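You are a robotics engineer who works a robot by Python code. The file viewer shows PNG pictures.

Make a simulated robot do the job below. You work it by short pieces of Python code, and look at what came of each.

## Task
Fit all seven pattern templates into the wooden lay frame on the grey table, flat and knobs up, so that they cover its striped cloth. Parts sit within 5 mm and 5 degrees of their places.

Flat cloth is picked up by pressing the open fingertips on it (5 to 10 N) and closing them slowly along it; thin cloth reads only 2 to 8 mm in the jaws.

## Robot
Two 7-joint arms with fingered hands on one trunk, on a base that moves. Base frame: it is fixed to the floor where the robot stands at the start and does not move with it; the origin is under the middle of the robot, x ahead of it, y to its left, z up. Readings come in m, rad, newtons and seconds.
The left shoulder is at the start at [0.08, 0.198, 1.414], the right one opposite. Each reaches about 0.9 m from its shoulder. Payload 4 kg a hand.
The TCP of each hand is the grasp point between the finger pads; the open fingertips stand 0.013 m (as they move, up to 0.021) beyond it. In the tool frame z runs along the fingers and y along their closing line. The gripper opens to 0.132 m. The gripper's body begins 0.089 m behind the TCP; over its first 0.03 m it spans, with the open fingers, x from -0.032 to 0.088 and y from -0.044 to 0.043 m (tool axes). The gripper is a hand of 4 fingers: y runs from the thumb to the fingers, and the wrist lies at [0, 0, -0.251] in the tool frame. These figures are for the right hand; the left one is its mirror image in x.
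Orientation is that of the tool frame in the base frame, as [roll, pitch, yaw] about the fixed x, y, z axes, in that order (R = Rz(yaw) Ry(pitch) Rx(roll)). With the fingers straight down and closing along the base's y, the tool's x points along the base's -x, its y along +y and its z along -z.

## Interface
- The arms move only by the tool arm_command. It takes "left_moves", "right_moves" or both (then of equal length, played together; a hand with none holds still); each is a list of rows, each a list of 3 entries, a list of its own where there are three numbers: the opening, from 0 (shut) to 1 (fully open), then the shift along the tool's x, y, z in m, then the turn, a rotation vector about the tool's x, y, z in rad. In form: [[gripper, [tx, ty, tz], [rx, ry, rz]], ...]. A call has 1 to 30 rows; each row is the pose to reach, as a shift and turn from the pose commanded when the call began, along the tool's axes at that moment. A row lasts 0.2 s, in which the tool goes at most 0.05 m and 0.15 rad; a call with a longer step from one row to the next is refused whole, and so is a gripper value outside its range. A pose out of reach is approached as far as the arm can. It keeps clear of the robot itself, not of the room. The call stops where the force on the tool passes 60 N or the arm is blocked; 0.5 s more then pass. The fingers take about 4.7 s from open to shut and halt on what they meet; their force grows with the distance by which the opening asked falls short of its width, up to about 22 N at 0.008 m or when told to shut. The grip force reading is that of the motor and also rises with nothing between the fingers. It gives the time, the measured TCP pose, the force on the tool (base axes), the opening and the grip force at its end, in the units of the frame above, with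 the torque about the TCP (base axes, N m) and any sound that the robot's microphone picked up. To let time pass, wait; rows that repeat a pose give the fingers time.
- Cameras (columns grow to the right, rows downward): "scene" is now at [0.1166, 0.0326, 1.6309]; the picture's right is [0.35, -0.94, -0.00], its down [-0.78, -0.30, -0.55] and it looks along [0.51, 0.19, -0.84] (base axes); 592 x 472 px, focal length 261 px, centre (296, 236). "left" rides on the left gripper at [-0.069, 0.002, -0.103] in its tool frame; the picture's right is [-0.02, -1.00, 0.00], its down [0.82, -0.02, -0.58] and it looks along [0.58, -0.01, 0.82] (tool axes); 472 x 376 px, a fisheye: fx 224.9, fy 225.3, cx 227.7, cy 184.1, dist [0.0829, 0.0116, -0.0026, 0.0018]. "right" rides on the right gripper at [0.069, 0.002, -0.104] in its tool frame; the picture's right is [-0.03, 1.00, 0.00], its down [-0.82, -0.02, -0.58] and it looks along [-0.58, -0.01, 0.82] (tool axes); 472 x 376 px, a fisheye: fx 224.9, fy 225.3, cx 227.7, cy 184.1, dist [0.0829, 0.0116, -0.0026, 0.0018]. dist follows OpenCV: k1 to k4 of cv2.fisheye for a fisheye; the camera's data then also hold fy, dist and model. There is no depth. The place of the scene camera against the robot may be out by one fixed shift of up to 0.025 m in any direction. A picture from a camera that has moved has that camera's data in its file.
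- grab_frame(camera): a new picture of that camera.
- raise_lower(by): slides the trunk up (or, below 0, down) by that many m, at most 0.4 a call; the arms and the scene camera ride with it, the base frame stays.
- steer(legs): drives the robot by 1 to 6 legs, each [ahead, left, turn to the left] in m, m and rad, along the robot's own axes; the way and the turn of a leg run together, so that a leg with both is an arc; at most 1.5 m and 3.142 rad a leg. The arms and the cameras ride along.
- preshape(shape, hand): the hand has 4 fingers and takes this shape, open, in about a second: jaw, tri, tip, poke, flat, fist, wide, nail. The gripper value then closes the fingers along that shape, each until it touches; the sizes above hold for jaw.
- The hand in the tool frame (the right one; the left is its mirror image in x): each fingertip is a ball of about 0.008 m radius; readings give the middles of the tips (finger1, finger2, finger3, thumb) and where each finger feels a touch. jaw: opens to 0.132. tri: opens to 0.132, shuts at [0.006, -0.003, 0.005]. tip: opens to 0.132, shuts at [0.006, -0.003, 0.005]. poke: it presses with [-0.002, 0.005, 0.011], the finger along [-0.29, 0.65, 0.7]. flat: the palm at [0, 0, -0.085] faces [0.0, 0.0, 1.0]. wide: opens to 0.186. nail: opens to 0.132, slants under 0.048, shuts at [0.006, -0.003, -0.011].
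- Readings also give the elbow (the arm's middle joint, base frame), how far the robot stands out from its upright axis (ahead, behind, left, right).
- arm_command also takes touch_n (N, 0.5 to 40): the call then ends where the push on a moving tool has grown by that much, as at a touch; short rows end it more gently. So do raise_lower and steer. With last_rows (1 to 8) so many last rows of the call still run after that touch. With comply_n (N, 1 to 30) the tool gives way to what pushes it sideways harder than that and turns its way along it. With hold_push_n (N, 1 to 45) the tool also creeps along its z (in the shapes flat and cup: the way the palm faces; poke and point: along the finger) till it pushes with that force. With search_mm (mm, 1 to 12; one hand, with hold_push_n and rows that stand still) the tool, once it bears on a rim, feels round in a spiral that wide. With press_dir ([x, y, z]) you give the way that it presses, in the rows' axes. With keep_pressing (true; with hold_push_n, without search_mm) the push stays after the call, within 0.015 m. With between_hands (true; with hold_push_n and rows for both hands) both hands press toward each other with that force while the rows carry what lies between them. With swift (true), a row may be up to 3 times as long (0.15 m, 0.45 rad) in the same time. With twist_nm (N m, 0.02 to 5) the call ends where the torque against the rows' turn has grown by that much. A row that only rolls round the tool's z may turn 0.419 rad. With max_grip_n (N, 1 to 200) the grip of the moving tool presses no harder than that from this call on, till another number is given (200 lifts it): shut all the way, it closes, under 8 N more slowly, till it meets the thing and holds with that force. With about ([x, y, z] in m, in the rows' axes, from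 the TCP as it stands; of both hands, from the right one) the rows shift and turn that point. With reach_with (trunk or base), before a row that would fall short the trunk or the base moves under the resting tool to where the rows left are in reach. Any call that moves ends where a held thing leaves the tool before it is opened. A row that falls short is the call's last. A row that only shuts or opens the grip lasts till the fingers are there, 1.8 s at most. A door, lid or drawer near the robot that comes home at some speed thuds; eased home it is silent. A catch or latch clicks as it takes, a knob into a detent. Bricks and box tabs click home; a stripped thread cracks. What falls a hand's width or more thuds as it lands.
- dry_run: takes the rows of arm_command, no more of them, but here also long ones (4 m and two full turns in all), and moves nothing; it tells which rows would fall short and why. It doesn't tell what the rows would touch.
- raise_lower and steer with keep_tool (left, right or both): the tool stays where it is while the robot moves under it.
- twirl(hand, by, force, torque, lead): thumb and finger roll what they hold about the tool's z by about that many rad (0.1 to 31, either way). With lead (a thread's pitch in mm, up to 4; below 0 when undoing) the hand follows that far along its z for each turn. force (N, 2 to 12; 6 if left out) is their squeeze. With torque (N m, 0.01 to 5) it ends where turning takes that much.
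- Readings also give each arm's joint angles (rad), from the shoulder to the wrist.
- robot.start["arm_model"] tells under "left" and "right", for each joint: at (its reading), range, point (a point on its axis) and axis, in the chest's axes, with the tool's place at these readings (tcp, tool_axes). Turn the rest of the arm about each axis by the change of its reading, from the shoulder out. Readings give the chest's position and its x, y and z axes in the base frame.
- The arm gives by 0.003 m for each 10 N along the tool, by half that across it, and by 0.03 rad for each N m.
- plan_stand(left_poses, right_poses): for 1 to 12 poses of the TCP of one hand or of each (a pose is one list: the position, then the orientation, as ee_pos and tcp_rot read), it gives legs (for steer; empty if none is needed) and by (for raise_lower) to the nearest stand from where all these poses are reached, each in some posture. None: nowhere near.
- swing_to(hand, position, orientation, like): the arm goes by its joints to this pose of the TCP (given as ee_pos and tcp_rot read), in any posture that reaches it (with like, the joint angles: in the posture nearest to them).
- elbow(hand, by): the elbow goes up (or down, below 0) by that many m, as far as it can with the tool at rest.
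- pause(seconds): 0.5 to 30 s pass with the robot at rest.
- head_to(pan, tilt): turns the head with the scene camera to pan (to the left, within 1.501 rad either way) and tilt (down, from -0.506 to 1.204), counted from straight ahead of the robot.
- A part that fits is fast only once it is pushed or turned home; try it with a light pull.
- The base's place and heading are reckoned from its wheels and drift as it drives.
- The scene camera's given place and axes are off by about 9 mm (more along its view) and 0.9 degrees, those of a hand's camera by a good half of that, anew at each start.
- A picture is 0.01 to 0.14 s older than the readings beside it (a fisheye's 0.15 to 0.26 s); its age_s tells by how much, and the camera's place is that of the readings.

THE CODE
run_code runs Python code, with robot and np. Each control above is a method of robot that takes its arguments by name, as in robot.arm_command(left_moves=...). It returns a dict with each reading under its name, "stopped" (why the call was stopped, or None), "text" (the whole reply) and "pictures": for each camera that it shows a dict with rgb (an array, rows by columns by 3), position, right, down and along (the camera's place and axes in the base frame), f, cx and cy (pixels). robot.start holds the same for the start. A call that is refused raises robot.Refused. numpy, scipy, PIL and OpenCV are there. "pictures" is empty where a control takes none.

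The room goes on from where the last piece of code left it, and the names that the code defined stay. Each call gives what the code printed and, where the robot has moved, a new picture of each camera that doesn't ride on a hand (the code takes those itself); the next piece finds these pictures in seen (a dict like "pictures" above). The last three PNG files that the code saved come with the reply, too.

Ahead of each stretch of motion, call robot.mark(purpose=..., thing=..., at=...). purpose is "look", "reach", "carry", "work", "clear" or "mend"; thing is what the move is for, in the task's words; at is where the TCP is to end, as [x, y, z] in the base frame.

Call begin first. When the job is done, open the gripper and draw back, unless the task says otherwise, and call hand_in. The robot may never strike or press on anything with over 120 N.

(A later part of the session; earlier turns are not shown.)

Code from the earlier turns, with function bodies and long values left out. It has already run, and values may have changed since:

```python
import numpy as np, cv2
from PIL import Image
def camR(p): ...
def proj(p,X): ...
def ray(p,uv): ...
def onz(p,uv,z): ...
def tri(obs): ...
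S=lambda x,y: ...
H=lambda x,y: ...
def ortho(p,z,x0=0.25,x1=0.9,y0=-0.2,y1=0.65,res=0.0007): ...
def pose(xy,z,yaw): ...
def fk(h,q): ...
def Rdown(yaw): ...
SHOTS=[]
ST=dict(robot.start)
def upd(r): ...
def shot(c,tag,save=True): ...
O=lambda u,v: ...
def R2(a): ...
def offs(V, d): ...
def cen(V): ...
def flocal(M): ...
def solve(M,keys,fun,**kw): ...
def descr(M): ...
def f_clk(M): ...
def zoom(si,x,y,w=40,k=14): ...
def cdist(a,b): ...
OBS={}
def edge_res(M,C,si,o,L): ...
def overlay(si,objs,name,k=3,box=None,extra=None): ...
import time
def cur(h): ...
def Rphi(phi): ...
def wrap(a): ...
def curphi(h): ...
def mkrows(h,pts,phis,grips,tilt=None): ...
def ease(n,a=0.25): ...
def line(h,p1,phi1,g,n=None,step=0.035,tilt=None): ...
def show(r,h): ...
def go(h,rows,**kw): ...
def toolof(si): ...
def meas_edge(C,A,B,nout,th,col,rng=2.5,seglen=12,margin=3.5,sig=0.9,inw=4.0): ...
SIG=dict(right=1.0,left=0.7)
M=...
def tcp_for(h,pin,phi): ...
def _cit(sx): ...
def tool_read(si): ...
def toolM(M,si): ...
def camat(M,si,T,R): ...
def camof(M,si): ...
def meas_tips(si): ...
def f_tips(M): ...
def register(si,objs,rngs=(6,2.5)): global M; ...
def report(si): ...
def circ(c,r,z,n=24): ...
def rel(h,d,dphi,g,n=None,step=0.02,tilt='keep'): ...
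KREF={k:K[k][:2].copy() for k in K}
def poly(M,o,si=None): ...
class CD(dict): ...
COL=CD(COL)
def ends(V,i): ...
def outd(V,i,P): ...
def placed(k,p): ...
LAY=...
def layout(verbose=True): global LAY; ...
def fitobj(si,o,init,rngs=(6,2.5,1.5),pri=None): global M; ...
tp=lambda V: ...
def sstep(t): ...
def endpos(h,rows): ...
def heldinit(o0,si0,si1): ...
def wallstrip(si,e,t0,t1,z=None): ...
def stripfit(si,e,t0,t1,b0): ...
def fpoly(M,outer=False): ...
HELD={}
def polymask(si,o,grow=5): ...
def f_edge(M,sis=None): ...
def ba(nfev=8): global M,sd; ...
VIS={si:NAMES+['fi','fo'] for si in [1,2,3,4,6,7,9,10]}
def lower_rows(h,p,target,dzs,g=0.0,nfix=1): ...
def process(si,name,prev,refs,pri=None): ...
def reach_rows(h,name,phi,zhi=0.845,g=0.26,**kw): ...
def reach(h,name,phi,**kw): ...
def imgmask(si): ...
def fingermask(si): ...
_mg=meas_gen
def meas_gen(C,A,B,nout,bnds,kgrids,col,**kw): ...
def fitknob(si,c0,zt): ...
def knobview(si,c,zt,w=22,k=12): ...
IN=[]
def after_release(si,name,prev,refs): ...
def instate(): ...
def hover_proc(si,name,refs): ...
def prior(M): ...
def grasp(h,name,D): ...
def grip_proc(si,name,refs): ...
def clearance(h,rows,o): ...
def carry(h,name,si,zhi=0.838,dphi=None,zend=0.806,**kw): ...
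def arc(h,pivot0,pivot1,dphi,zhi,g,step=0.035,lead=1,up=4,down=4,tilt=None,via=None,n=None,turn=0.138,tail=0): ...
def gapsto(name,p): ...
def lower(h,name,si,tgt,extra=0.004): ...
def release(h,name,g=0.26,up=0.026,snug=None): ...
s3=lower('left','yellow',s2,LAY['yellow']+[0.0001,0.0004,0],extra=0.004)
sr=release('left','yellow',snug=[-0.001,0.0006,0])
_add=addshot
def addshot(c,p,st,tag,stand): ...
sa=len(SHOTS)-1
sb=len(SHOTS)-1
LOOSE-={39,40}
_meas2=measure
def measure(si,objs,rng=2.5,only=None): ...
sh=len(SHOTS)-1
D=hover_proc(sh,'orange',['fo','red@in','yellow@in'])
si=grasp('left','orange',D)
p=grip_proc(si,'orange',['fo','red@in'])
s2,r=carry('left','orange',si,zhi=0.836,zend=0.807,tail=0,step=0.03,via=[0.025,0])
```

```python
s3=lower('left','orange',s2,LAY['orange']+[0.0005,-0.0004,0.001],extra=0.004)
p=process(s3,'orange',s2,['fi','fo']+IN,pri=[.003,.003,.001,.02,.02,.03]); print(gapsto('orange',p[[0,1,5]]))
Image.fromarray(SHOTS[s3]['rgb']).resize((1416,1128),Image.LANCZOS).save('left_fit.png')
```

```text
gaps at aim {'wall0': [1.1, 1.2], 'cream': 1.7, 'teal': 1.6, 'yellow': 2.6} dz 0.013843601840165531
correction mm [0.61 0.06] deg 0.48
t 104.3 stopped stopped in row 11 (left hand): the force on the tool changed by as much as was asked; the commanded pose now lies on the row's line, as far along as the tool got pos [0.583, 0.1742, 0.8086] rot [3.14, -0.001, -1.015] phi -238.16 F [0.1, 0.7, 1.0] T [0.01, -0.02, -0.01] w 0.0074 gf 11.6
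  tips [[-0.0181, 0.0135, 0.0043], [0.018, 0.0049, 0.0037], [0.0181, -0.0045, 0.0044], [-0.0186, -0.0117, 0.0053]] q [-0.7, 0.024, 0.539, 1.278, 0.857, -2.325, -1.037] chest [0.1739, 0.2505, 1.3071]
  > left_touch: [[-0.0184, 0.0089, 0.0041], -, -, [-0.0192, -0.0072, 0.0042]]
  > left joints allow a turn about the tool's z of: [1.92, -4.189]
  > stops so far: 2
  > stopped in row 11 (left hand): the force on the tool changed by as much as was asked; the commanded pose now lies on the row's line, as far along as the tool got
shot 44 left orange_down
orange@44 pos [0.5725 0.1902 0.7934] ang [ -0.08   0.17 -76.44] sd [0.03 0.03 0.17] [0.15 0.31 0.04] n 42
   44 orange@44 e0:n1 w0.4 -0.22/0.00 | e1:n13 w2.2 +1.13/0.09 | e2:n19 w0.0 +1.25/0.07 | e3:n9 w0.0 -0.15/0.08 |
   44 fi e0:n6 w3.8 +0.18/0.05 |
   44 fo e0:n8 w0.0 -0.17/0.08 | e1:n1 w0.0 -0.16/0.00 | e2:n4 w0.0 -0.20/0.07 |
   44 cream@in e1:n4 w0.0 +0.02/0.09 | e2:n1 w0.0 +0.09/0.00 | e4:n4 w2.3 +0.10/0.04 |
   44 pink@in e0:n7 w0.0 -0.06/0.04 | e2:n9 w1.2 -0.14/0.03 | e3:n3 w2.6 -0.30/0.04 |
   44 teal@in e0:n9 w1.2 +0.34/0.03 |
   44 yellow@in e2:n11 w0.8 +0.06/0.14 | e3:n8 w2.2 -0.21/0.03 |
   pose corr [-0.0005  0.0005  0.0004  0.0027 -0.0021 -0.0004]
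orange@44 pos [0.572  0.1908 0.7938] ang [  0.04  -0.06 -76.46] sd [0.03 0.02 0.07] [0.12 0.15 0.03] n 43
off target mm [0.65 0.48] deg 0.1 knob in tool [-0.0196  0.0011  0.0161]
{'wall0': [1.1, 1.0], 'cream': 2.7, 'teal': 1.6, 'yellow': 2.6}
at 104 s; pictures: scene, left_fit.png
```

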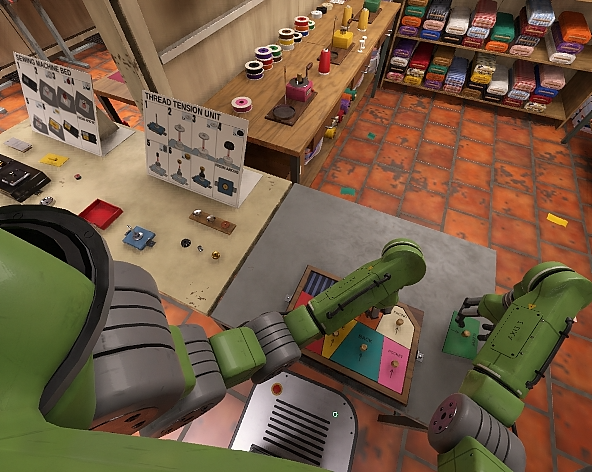

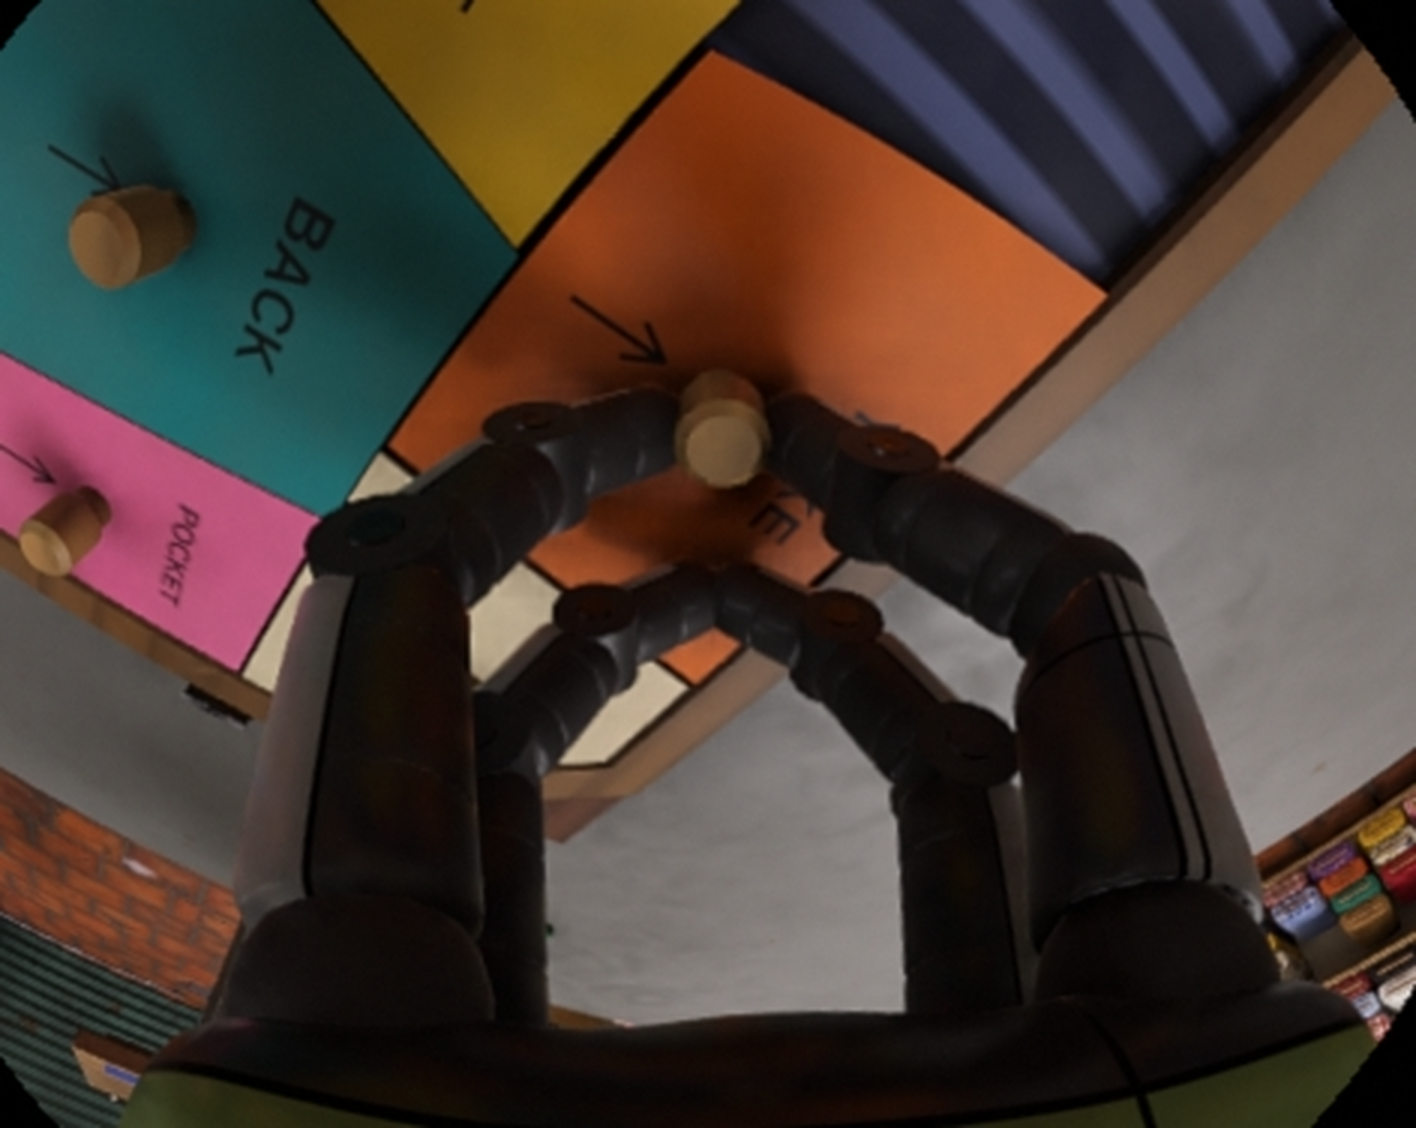

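```python
sr=release('left','orange',snug=[-0.0001,-0.0019,0])
p0=cur('left')[0]; rows=arc('left',p0,[0.62,0.55,0.89],0.0,0.89,1.0,lead=0,up=5,step=0.036)
for r_ in rows[:3]: r_[0]=0.26
t=robot.dry_run(left_moves=rows)['text']; print(t.splitlines()[0]); assert t.startswith('every row')
robot.mark(purpose='clear',thing='orange pattern template and the lay frame',at=[0.62,0.55,0.89])
go('left',rows); time.sleep(0.3); shot('right','green_hover2',False); sh=len(SHOTS)-1
after_release(sr,'orange',s3,['fi','fo'])
D=hover_proc(sh,'green',['fo','cream@in']); print(gapsto('green',LAY['green']))
```

```text
t 106.6 stopped None pos [0.5823, 0.1726, 0.8349] rot [3.14, -0.002, -1.015] phi -238.16 F [0.5, 0.9, 0.6] T [0.01, -0.02, 0.0] w 0.034 gf 0.0
  tips [[-0.0179, 0.0254, 0.0052], [0.0185, 0.0249, 0.0049], [0.0186, -0.0256, 0.0056], [-0.0184, -0.025, 0.0052]] q [-0.702, 0.005, 0.621, 1.272, 0.932, -2.428, -0.96] chest [0.1737, 0.2504, 1.3071]
  > left joints allow a turn about the tool's z of: [2.094, -4.189]
  > stops so far: 2
shot 45 left orange_released
every row is in reach
t 110.4 stopped None pos [0.6202, 0.5509, 0.8919] rot [3.142, 0.002, -1.015] phi -238.16 F [-0.3, 0.2, 0.4] T [0.0, 0.01, -0.02] w 0.1311 gf 0.0
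  tips [[-0.0175, 0.0734, 0.0065], [0.018, 0.074, 0.005], [0.0181, -0.0742, 0.0052], [-0.0177, -0.0749, 0.0043]] q [0.262, -0.222, 0.878, 1.395, 1.25, -2.813, -1.606] chest [0.1743, 0.2507, 1.3107]
  > left joints allow a turn about the tool's z of: [1.396, -5.061]
  > stops so far: 2
shot 46 right green_hover2
   45 fi e0:n7 w2.9 -0.05/0.05 |
   45 fo e0:n9 w0.0 -0.14/0.06 | e1:n1 w0.0 -0.12/0.00 | e2:n5 w0.0 -0.16/0.02 |
   45 cream@in e0:n2 w1.9 -0.09/0.10 | e1:n4 w0.0 +0.04/0.08 | e2:n2 w0.0 +0.00/0.02 | e4:n1 w1.5 -0.09/0.00 |
   45 pink@in e0:n9 w0.0 -0.05/0.06 | e2:n10 w1.2 -0.05/0.02 |
   45 teal@in e0:n11 w1.2 +0.26/0.03 | e2:n4 w2.0 -0.70/0.20 | e3:n7 w2.5 -0.30/0.29 |
   45 yellow@in e2:n8 w1.0 +0.09/0.10 | e3:n7 w2.1 -0.59/0.03 |
   pose corr [ 0.      0.0011 -0.0008  0.0004 -0.0039 -0.    ]
orange@in pos [0.5719 0.1899] ang [-76.5] sd [0.03 0.03] [0.04] n 44
   46 green e1:n8 w0.0 +0.00/0.11 | e2:n14 w0.0 +0.01/0.10 | e3:n16 w0.0 +0.01/0.16 |
   46 fo e0:n2 w0.2 -0.59/0.17 | e1:n6 w3.2 +0.18/0.19 | e2:n2 w16.7 -0.09/0.08 |
   46 cream@in e1:n2 w0.0 +0.06/0.02 | e2:n8 w3.9 -0.01/0.10 | e3:n2 w5.8 -0.07/0.02 |
   pose corr [ 0.0001  0.0002  0.0001  0.0002  0.0001 -0.0001]
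BA rms 0.563 4342 tips 0.5
   fpose [ 0.5116  0.2113 -0.0693] [0.0002 0.0002 0.0007]
   fdim [0.212  0.3222 0.0411 0.0411 0.0151] [0.0002 0.0002 0.0002 0.0002 0.0001]
   zt [0.7858] [0.0003]
   zf [0.7948] [0.0003]
   zp [0.7937] [0.0003]
   c_left [-0.0062 -0.0002  0.0006 -0.0013 -0.0038 -0.0083] [0.0001 0.0002 0.0003 0.0007 0.0006 0.0007]
   c_right [ 0.0022 -0.0012 -0.0024  0.0003  0.0051 -0.007 ] [0.0001 0.0001 0.0003 0.0006 0.0006 0.0007]
BA rms 0.563 4342 tips 0.5
   fpose [ 0.5116  0.2113 -0.0694] [0.0002 0.0002 0.0007]
   fdim [0.212  0.3222 0.0411 0.0412 0.0151] [0.0002 0.0002 0.0002 0.0002 0.0001]
   zt [0.7858] [0.0003]
   zf [0.7949] [0.0003]
   zp [0.7937] [0.0003]
   c_left [-0.0062 -0.0002  0.0006 -0.0013 -0.0038 -0.0083] [0.0001 0.0002 0.0003 0.0007 0.0006 0.0007]
   c_right [ 0.0022 -0.0012 -0.0024  0.0003  0.0051 -0.007 ] [0.0001 0.0001 0.0003 0.0006 0.0006 0.0007]
   46 green e1:n8 w0.0 +0.00/0.10 | e2:n14 w0.0 +0.00/0.10 | e3:n16 w0.0 +0.01/0.16 |
   46 fo e0:n2 w0.2 -0.47/0.18 | e1:n6 w3.2 +0.14/0.16 | e2:n2 w16.7 -0.15/0.05 |
   46 cream@in e1:n2 w0.0 +0.01/0.00 | e2:n8 w3.9 -0.01/0.10 | e3:n2 w5.8 -0.07/0.03 |
   pose corr [ 0.0001 -0.      0.0001  0.0001  0.     -0.0001]
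knob [ 0.596 -0.084] was [ 0.5962 -0.0838  0.8052]
   cream@in off mm [ 0.06 -0.76] deg 0.24
   pink@in off mm [-0.38 -0.13] deg 0.24
   teal@in off mm [ 0.28 -0.35] deg 0.2
   red@in off mm [-0.45  0.83] deg -0.29
   yellow@in off mm [-0.71 -0.13] deg -0.27
   orange@in off mm [ 0.56 -0.39] deg 0.09
descent [-0.0004 -0.0018 -0.0258] gaps [1.5107 1.3978]
{'wall4': [1.5, 1.5], 'wall0': [1.5, 1.4], 'red': 1.7, 'yellow': 1.7, 'orange': 1.7}
at 110 s; pictures: scene, rel.png, knob.png
```

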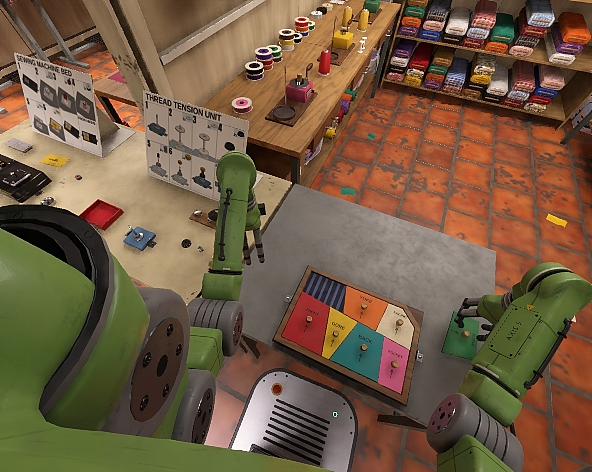

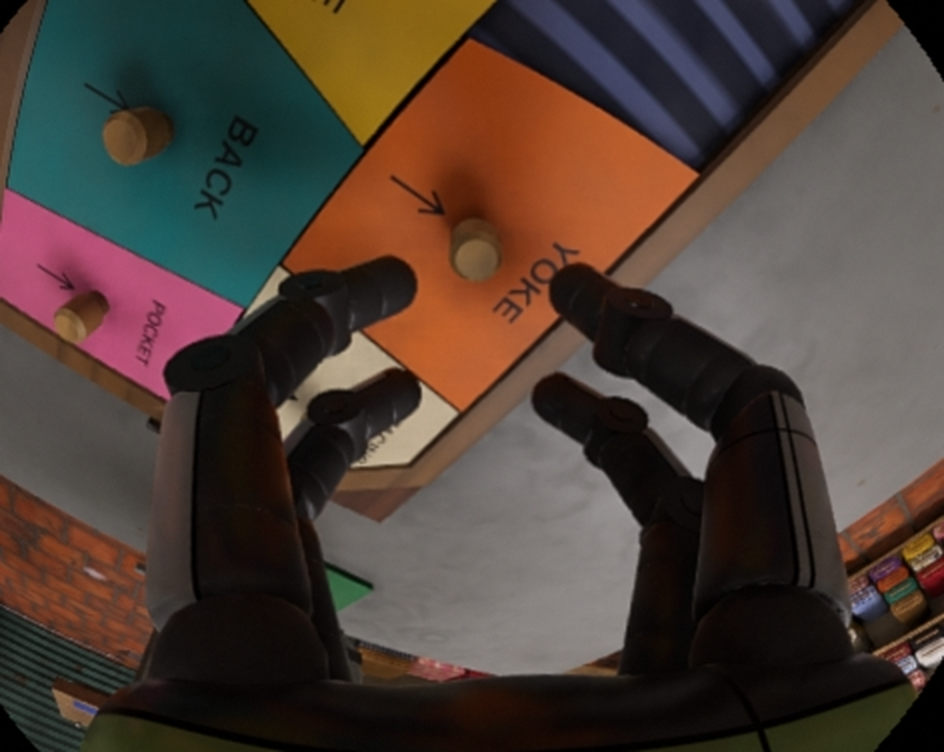

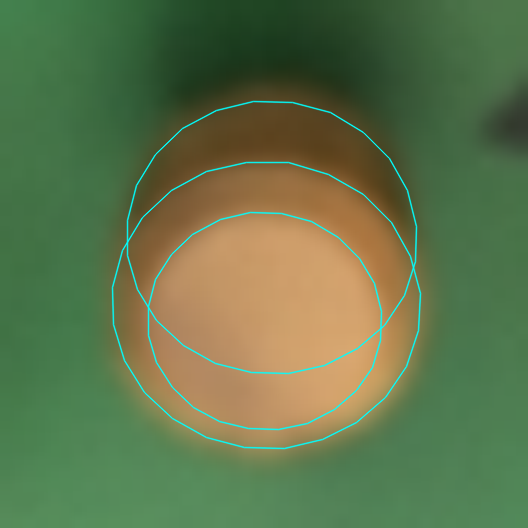

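```python
robot.mark(purpose='reach',thing='knob of the green pattern template',at=[float(v) for v in cur('right')[0]+D])
si=grasp('right','green',D); p=grip_proc(si,'green',['fo','cream@in'])
assert ST['right_grip_force']>5 and np.linalg.norm(p[:2]-KREF['green'])<0.004
s2,r=carry('right','green',si,zhi=0.84,zend=0.807,tail=1,step=0.03)
SHOTS[s2]['inframe']=list(IN); process(s2,'green',si,['fi','fo']+IN,pri=[.005,.005,.001,.02,.02,.1]);
```

```text
t 113.4 stopped None pos [0.6138, -0.0903, 0.8032] rot [3.14, -0.007, 2.793] phi -19.97 F [-0.6, -0.7, 0.4] T [-0.06, 0.0, 0.03] w 0.0096 gf 12.0
  tips [[0.0173, 0.0134, 0.0038], [-0.0179, 0.0045, 0.0041], [-0.018, -0.0054, 0.0035], [0.0175, -0.0123, 0.0038]] q [0.391, -0.175, 0.668, 1.33, 2.293, 2.313, 0.686] chest [0.1743, 0.2506, 1.3107]
  > right_touch: [[0.02, 0.0085, 0.0047], -, -, [0.0179, -0.0076, 0.004]]
  > right joints allow a turn about the tool's z of: [2.443, -3.84]
  > stops so far: 2
shot 47 right green_grip
   47 fo e1:n6 w4.5 +0.33/0.11 | e2:n2 w21.7 -0.02/0.03 |
   47 cream@in e2:n7 w5.4 -0.08/0.08 | e3:n1 w7.7 -0.10/0.00 |
   pose corr [-0.0004 -0.0001 -0.0006 -0.0005 -0.0002  0.0004]
green@47 pos [ 0.5957 -0.084   0.7875] ang [ 0.25 -1.44  1.03] sd [0.04 0.16 0.25] [0.65 0.31 0.07] n 37
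knob in tool [0.0188 0.0005 0.0157]
19 every row is in reach clearance (np.float64(0.0171), 'orange@in', np.float64(15.2))
t 118.1 stopped None pos [0.5912, 0.3251, 0.8241] rot [-3.141, -0.002, -1.908] phi 70.68 F [-0.5, 0.4, -0.8] T [0.02, -0.03, -0.01] w 0.0096 gf 11.7
  tips [[0.0173, 0.0134, 0.0038], [-0.0179, 0.0045, 0.0041], [-0.018, -0.0054, 0.0035], [0.0175, -0.0123, 0.0038]] q [-0.674, -0.042, 0.716, 1.155, 2.292, 2.311, 0.169] chest [0.1736, 0.2524, 1.3092]
  > right_touch: [[0.0189, 0.0081, 0.0042], -, -, [0.0184, -0.0074, 0.0042]]
  > right joints allow a turn about the tool's z of: [2.967, -3.316]
  > stops so far: 2
shot 48 right green_over
green@48 pos [0.5853 0.3064 0.8079] ang [ 1.67  0.08 91.48] sd [0.89 4.93 1.  ] [1.15 1.15 0.24] n 15
   48 green@48 e3:n15 w0.0 -0.10/0.10 |
   48 fo e0:n8 w0.0 -0.19/0.12 | e3:n3 w0.0 +0.43/0.09 | e4:n5 w0.0 +0.33/0.17 |
   48 red@in e0:n11 w0.0 -0.07/0.07 | e2:n11 w2.5 -0.10/0.23 | e3:n13 w0.0 +0.01/0.12 |
   48 yellow@in e1:n10 w4.5 -0.00/0.09 |
   48 orange@in e3:n8 w0.0 +0.04/0.02 |
   pose corr [ 0.0004  0.0014  0.0003  0.0014 -0.0002 -0.0013]
green@48 pos [0.5857 0.3079 0.8082] ang [ 1.75  0.07 91.4 ] sd [0.89 4.93 1.  ] [1.15 1.15 0.25] n 15
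off target mm [0.32 0.81] deg -0.54 knob in tool [0.0187 0.0003 0.0157]
at 118 s; pictures: scene, right.png, right_fit.png
```

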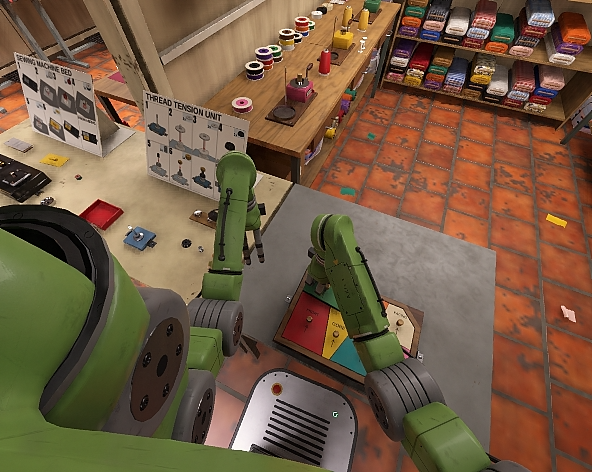

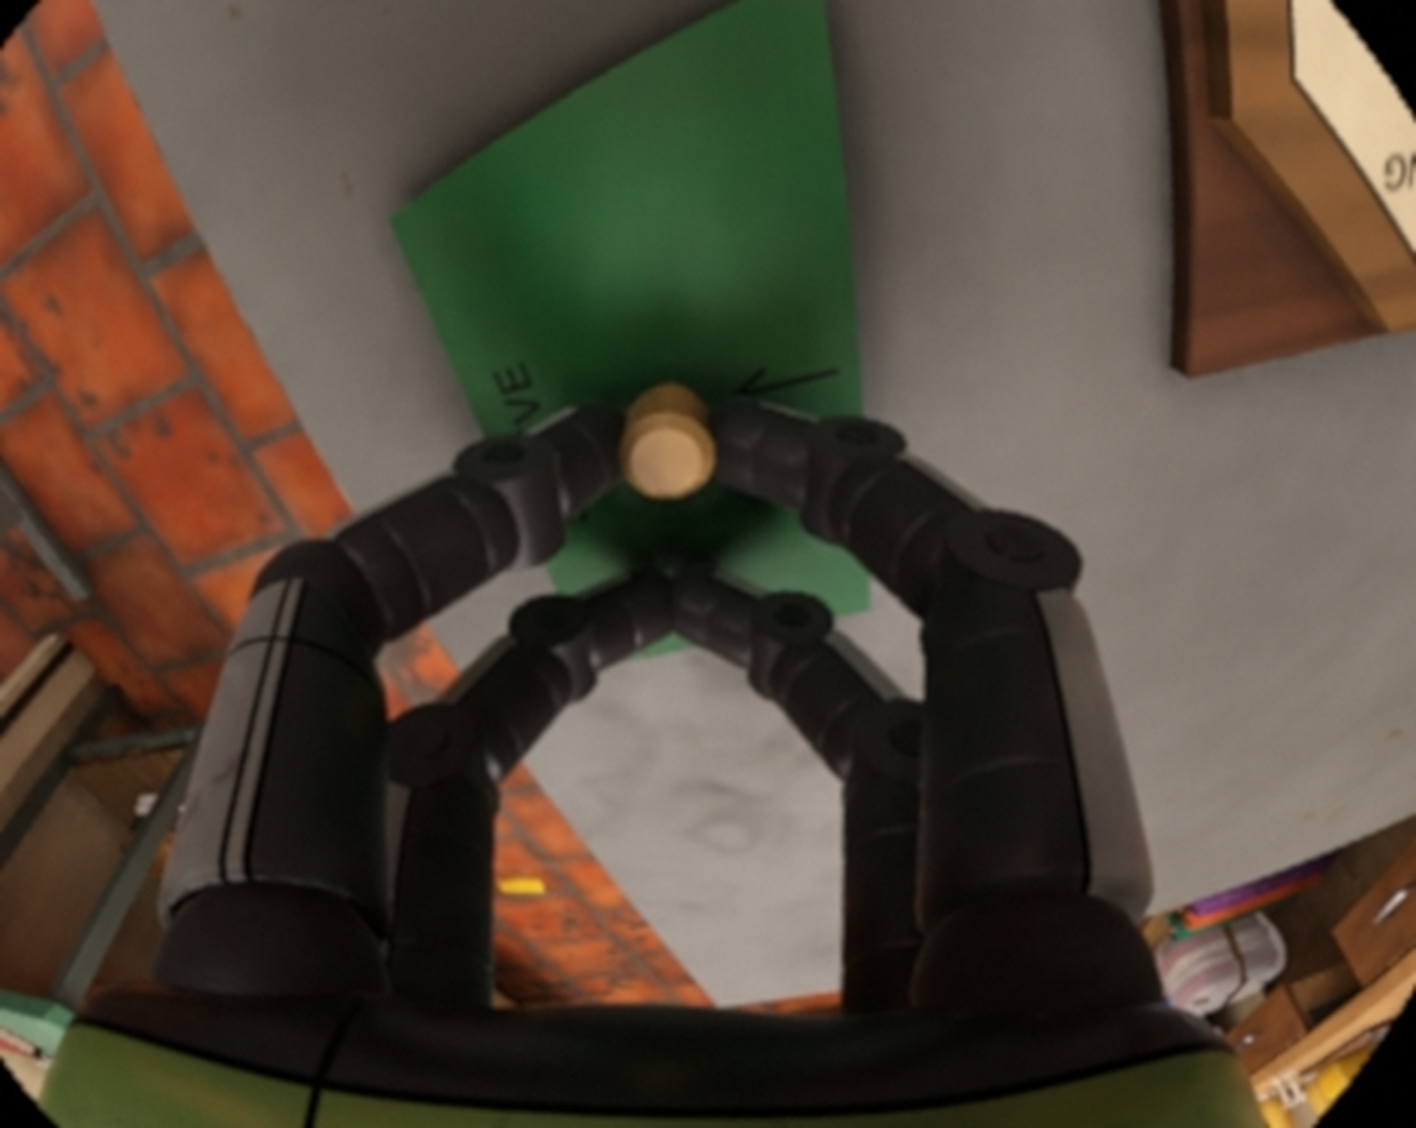

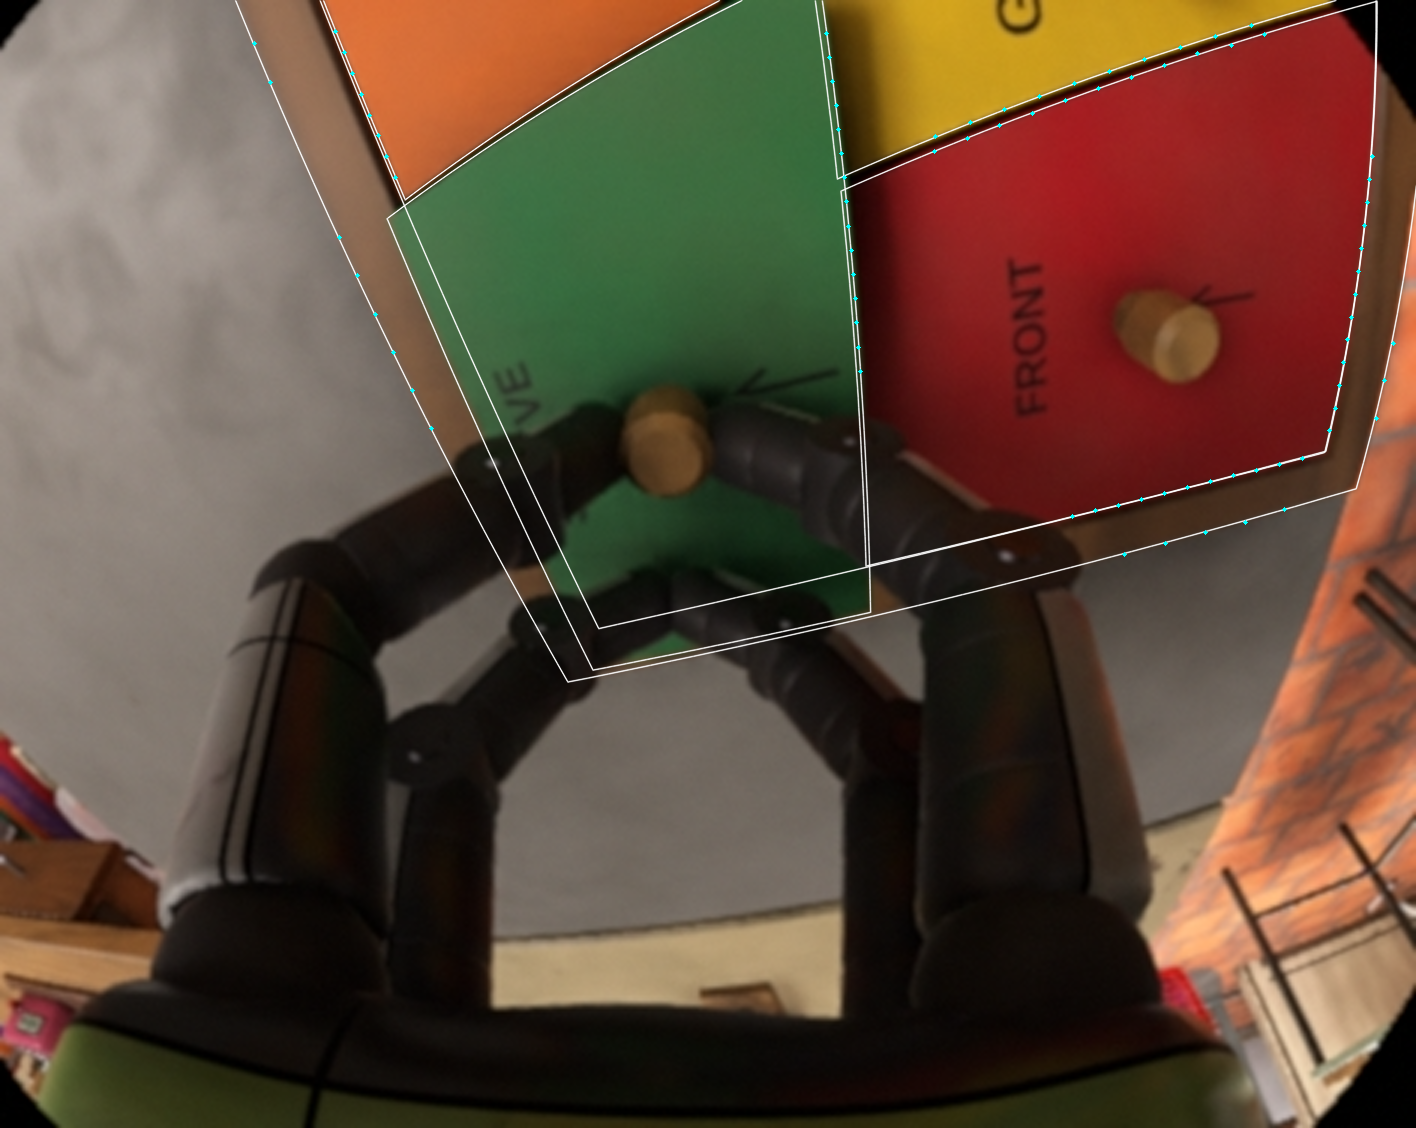

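```python
for k in ('green@48','green@49','green@in'): COL[k]=(66,110,66)
p=fitobj(48,'green@48',M['P_green@48'],rngs=(2,1.5),pri=[.002,.002,.001,.015,.015,.02]); report(48); print(gapsto('green',p[[0,1,5]]))
assert np.linalg.norm(p[:2]-[0.5857,0.3079])<0.001
s3=lower('right','green',s2,LAY['green']+[0.0001,0.0002,0.0],extra=0.004)
p=process(s3,'green',s2,['fi','fo']+IN,pri=[.003,.003,.001,.02,.02,.03]); print(gapsto('green',p[[0,1,5]]))
Image.fromarray(SHOTS[s3]['rgb']).resize((1416,1128),Image.LANCZOS).save('right_fit.png')
```

```text
green@48 pos [0.5855 0.3076 0.8075] ang [ 1.09  0.24 91.54] sd [0.33 1.97 0.37] [0.3  0.87 0.08] n 25
   48 green@48 e1:n9 w0.0 -0.00/0.08 | e3:n16 w0.0 -0.00/0.10 |
   48 fo e0:n8 w0.0 -0.19/0.12 | e3:n3 w0.0 +0.43/0.09 | e4:n5 w0.0 +0.33/0.17 |
   48 red@in e0:n11 w0.0 -0.07/0.07 | e2:n11 w2.5 -0.10/0.23 | e3:n13 w0.0 +0.01/0.12 |
   48 yellow@in e1:n10 w4.5 -0.00/0.09 |
   48 orange@in e3:n8 w0.0 +0.04/0.02 |
   pose corr [ 0.0004  0.0014  0.0003  0.0014 -0.0002 -0.0013]
{'wall4': [0.7, 1.3], 'wall0': [1.0, 1.6], 'red': 1.9, 'yellow': 1.4, 'orange': 2.0}
gaps at aim {'wall4': [1.3, 1.3], 'wall0': [1.4, 1.3], 'red': 1.8, 'yellow': 1.8, 'orange': 1.9} dz 0.013802731577903904
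correction mm [-0.04 -0.33] deg 0.4
t 120.8 stopped stopped in row 11 (right hand): the force on the tool changed by as much as was asked; the commanded pose now lies on the row's line, as far along as the tool got pos [0.5888, 0.3244, 0.8108] rot [-3.138, -0.002, -1.902] phi 71.02 F [0.5, -0.9, 0.4] T [-0.03, 0.0, -0.01] w 0.0099 gf 11.8
  tips [[0.0173, 0.0134, 0.0038], [-0.0179, 0.0045, 0.0041], [-0.018, -0.0054, 0.0035], [0.0175, -0.0123, 0.0038]] q [-0.675, -0.031, 0.674, 1.154, 2.327, 2.257, 0.199] chest [0.1736, 0.2524, 1.3091]
  > right_touch: [[0.0192, 0.0081, 0.0037], -, -, [0.0193, -0.0066, 0.0048]]
  > right joints allow a turn about the tool's z of: [2.793, -3.316]
  > stops so far: 2
  > stopped in row 11 (right hand): the force on the tool changed by as much as was asked; the commanded pose now lies on the row's line, as far along as the tool got
shot 49 right green_down
green@49 pos [0.5839 0.3063 0.7944] ang [-0.05  0.52 91.87] sd [0.17 0.04 0.24] [0.29 0.72 0.07] n 28
   49 green@49 e1:n9 w0.0 -0.49/0.05 | e2:n10 w4.0 -0.85/0.07 | e3:n9 w0.9 -0.34/0.28 |
   49 fo e0:n5 w0.0 -0.07/0.20 | e3:n1 w0.0 -0.24/0.00 | e4:n8 w0.0 +0.14/0.10 |
   49 red@in e0:n10 w0.0 -0.04/0.06 | e2:n13 w1.4 +0.05/0.24 | e3:n7 w0.0 +0.03/0.02 |
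   49 yellow@in e1:n13 w1.1 +0.06/0.10 |
   49 orange@in e3:n8 w0.0 +0.02/0.04 |
   pose corr [ 0.0001  0.0003 -0.0008  0.0002 -0.0002 -0.0011]
green@49 pos [0.5841 0.3067 0.7936] ang [-0.07  0.7  91.8 ] sd [0.17 0.04 0.25] [0.29 0.71 0.07] n 28
off target mm [-1.31 -0.41] deg -0.14 knob in tool [0.019  0.0002 0.0161]
{'wall4': [1.9, 2.1], 'wall0': [2.7, 2.8], 'red': 0.7, 'yellow': 0.4, 'orange': 1.4}
at 121 s; pictures: scene, right_fit.png
```

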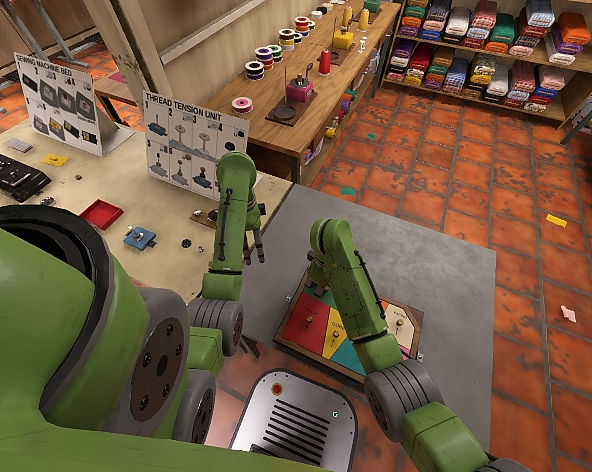

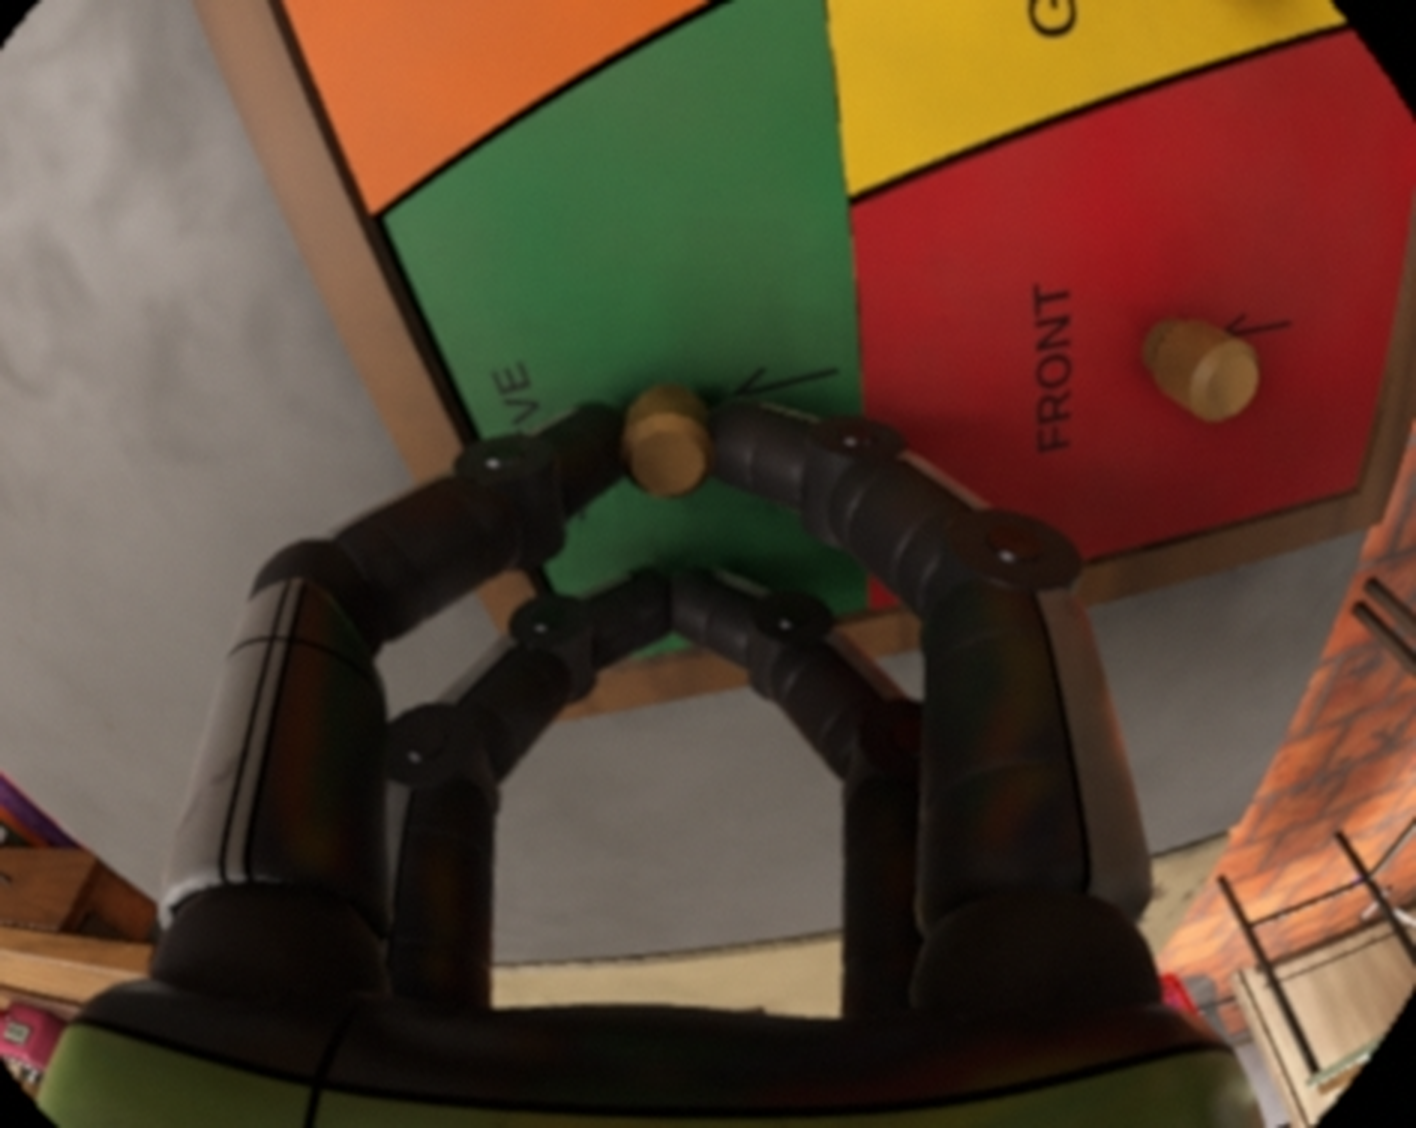

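```python
sr=release('right','green',snug=[0.0012,0.0003,0])
time.sleep(0.3); shot('right','green_check'); sc=len(SHOTS)-1
after_release(sc,'green',s3,['fo']); instate()
COL[f'green@{sc}']=(62,115,64); q=M['P_green@in']
fitobj(sc,f'green@{sc}',[q[0],q[1],M['zp'][0],0,0,q[2]],rngs=(2,1.5)); print(M['zp']); OBS.pop((sc,f'green@{sc}')); M.pop(f'P_green@{sc}');
```

```text
t 123.1 stopped None pos [0.5901, 0.3257, 0.8353] rot [-3.138, 0.0, -1.902] phi 71.02 F [-0.1, 0.2, -0.4] T [0.01, -0.01, 0.01] w 0.0329 gf 0.1
  tips [[0.0177, 0.0254, 0.0061], [-0.018, 0.0253, 0.0056], [-0.0178, -0.0253, 0.0043], [0.0176, -0.0254, 0.0055]] q [-0.672, -0.047, 0.747, 1.154, 2.26, 2.354, 0.131] chest [0.1735, 0.2524, 1.3092]
  > right joints allow a turn about the tool's z of: [2.967, -3.316]
  > stops so far: 2
shot 50 right green_released
shot 51 right green_check
   51 fo e0:n10 w0.1 -0.17/0.14 | e3:n3 w0.0 -0.06/0.10 | e4:n8 w0.0 +0.25/0.06 |
   51 red@in e0:n10 w0.0 -0.12/0.07 | e1:n5 w1.7 +0.13/0.09 | e2:n13 w3.5 -0.23/0.23 | e3:n14 w0.0 +0.03/0.12 |
   51 yellow@in e1:n13 w4.2 +0.05/0.03 | e2:n4 w1.5 -0.05/0.04 |
   51 orange@in e2:n9 w1.8 -0.19/0.06 | e3:n7 w0.0 +0.06/0.03 |
   pose corr [ 0.0003  0.0003 -0.0012  0.0026  0.0003 -0.0005]
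green@in pos [0.5844 0.3076] ang [92.02] sd [0.05 0.03] [0.06] n 37
   cream@in off mm [ 0.06 -0.76] deg 0.24
   pink@in off mm [-0.38 -0.13] deg 0.24
   teal@in off mm [ 0.28 -0.35] deg 0.2
   red@in off mm [-0.45  0.83] deg -0.29
   yellow@in off mm [-0.71 -0.13] deg -0.27
   orange@in off mm [ 0.56 -0.39] deg 0.09
   green@in off mm [-0.98  0.55] deg 0.07
green@51 pos [0.5845 0.3075 0.7935] ang [ 0.74  0.24 92.  ] sd [0.06 0.04 0.09] [0.1  0.26 0.05] n 37
[0.7937]
at 123 s; pictures: scene, rel.png, right.png
```

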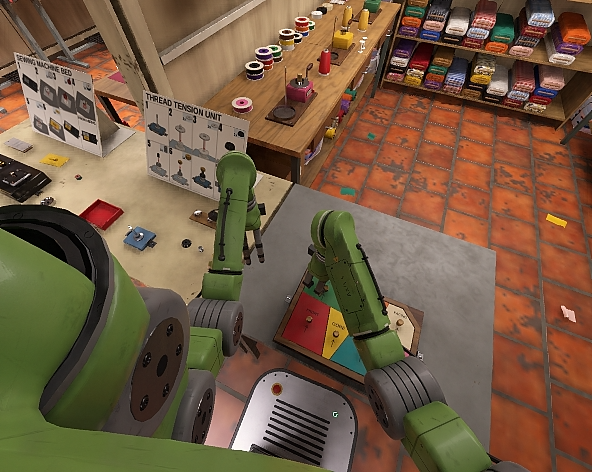

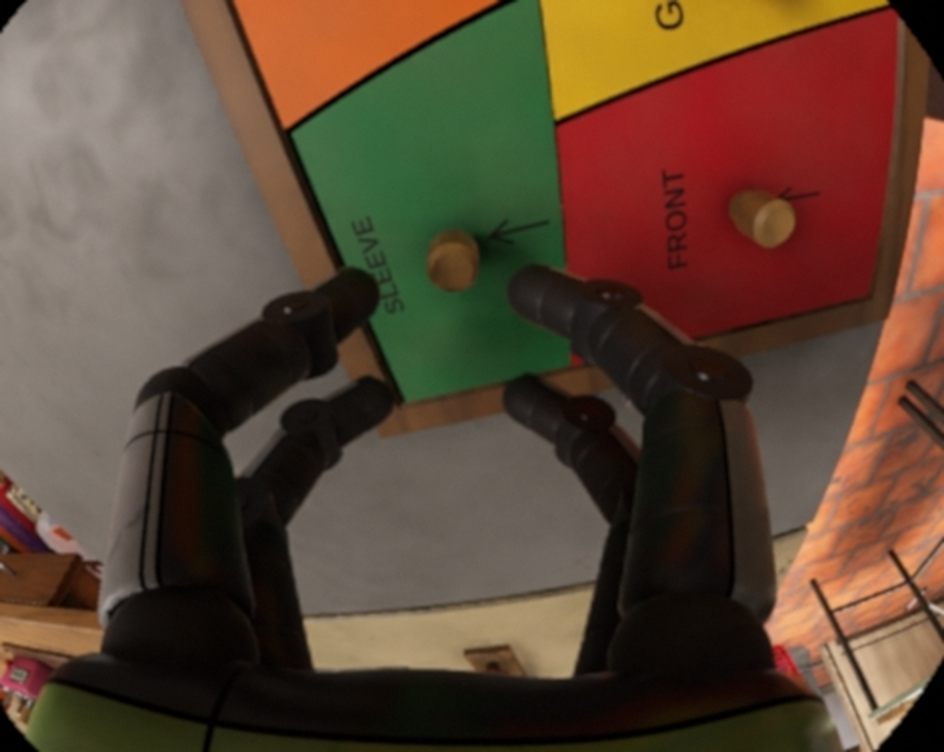

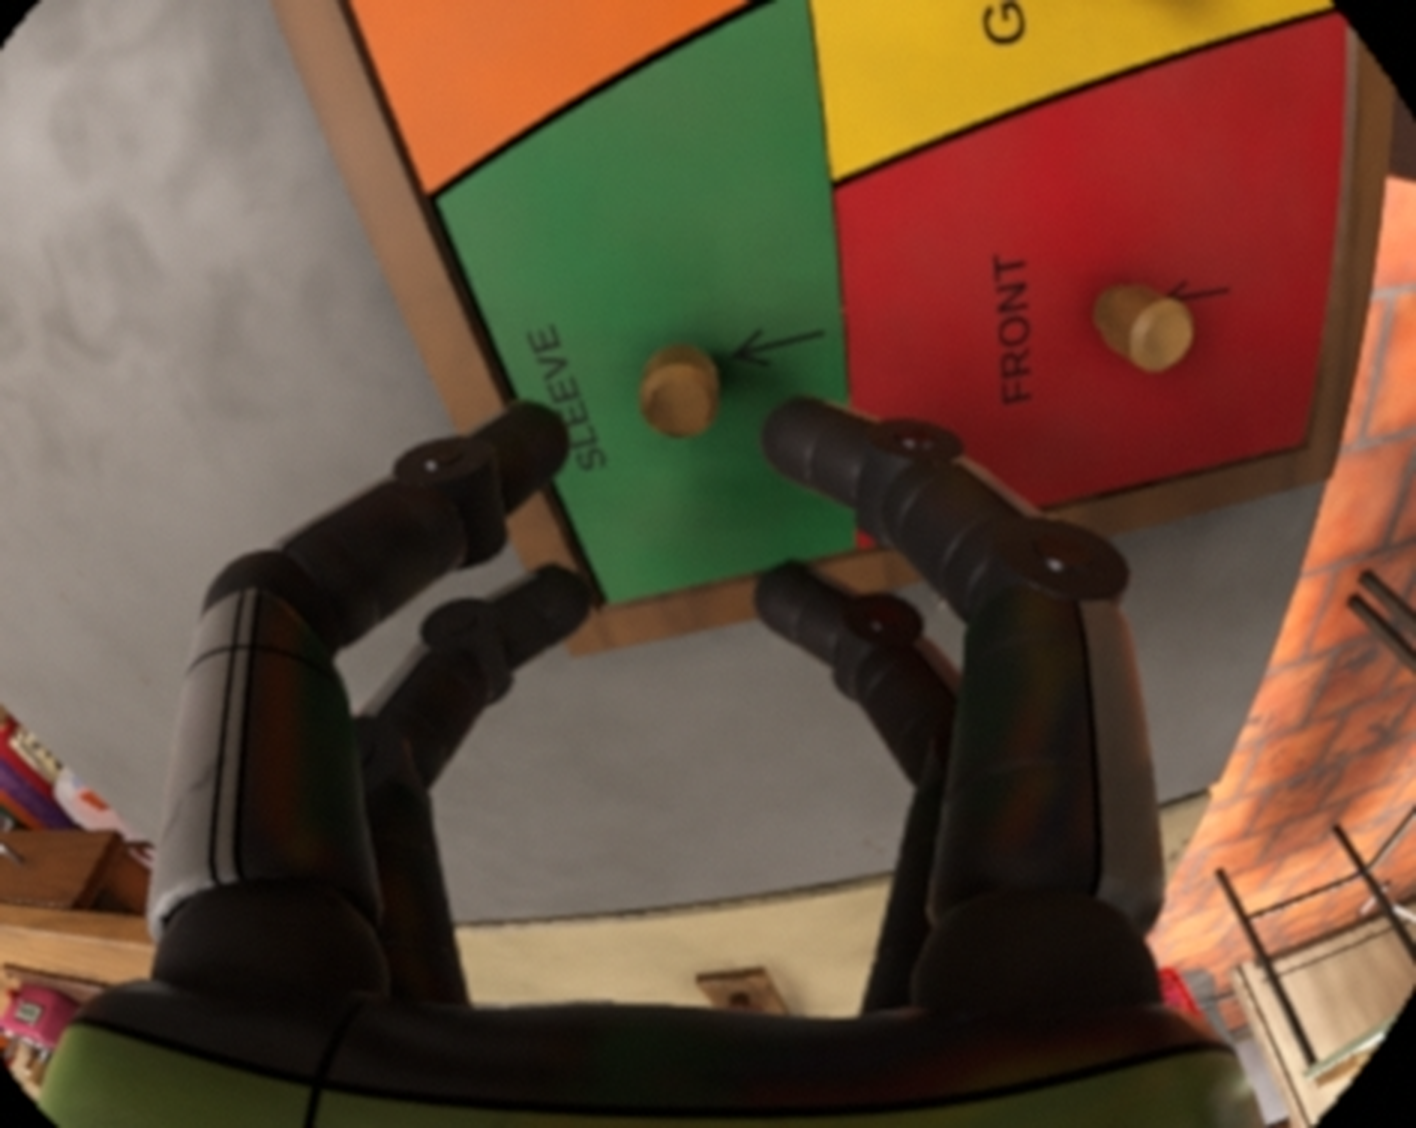

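```python
p0=cur('right')[0]; rows=arc('right',p0,[0.60,-0.06,0.885],0.0,0.885,1.0,lead=0,up=5,step=0.036)
for r_ in rows[:3]: r_[0]=0.26
t=robot.dry_run(right_moves=rows)['text']; print(t.splitlines()[0]); assert t.startswith('every row')
robot.mark(purpose='clear',thing='green pattern template and the lay frame',at=[0.60,-0.06,0.885])
go('right',rows); time.sleep(0.5)
shot('right','final'); fa_=len(SHOTS)-1; shot('left','final'); fb_=len(SHOTS)-1
for s_ in (fa_,fb_): SHOTS[s_]['inframe']=list(IN); register(s_,['fo']+IN,rngs=(3,1.8))
d=shot('scene','final',False); Image.fromarray(ortho(d,0.794,0.35,0.70,-0.03,0.45,0.0004)).save('top.png')
```

```text
every row is in reach
t 127.0 stopped None pos [0.6009, -0.0626, 0.8844] rot [3.138, 0.001, -1.9] phi 71.14 F [-0.4, 0.2, -1.2] T [0.0, 0.03, -0.03] w 0.1311 gf 0.0
  tips [[0.0181, 0.0747, 0.0047], [-0.0179, 0.0737, 0.0048], [-0.0186, -0.0741, 0.0054], [0.0182, -0.0737, 0.0053]] q [0.33, -0.461, 1.229, 1.161, 2.157, 2.503, -0.979] chest [0.1742, 0.2514, 1.3092]
  > right joints allow a turn about the tool's z of: [4.189, -2.094]
  > stops so far: 2
shot 52 right final
shot 53 left final
   52 fo e0:n6 w1.2 -0.04/0.18 | e1:n3 w2.7 +0.07/0.10 | e2:n4 w10.2 -0.18/0.07 | e3:n1 w0.0 +0.20/0.00 | e4:n1 w0.0 -0.10/0.00 |
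   52 cream@in e0:n4 w0.5 +0.01/0.03 | e1:n1 w0.0 +0.23/0.00 | e2:n3 w2.9 +0.12/0.14 | e3:n4 w3.4 -0.11/0.09 |
   52 orange@in e0:n5 w0.5 +0.29/0.33 | e1:n1 w2.0 -1.66/0.00 | e2:n3 w0.4 -0.09/0.11 | e3:n4 w0.0 -0.10/0.03 |
   52 green@in e0:n1 w0.0 +0.15/0.00 | e2:n3 w0.6 +0.13/0.32 |
   pose corr [-0.0002  0.0001  0.0012  0.0016 -0.     -0.    ]
   53 fo e0:n3 w0.4 +0.29/0.07 | e3:n1 w0.0 -0.70/0.00 | e4:n6 w10.2 +0.37/0.05 |
   53 pink@in e0:n1 w0.0 -0.04/0.00 | e1:n1 w0.0 -0.07/0.00 | e2:n1 w0.1 -0.10/0.00 |
   53 teal@in e0:n1 w0.1 +0.25/0.00 | e1:n3 w0.0 -0.07/0.17 | e2:n2 w0.6 -0.01/0.22 |
   53 red@in e0:n4 w3.6 -0.37/0.15 | e2:n2 w1.0 -0.40/0.07 | e3:n6 w0.0 +0.04/0.21 |
   53 yellow@in e1:n2 w1.1 +0.25/0.08 | e3:n2 w0.6 -0.09/0.07 |
   53 green@in e0:n1 w3.4 -1.35/0.00 | e1:n3 w0.0 -0.11/0.04 |
   pose corr [ 0.0002  0.0014 -0.0002 -0.0003 -0.     -0.0008]
shot 54 scene final
at 127 s; pictures: scene, right.png, left.png, top.png
```

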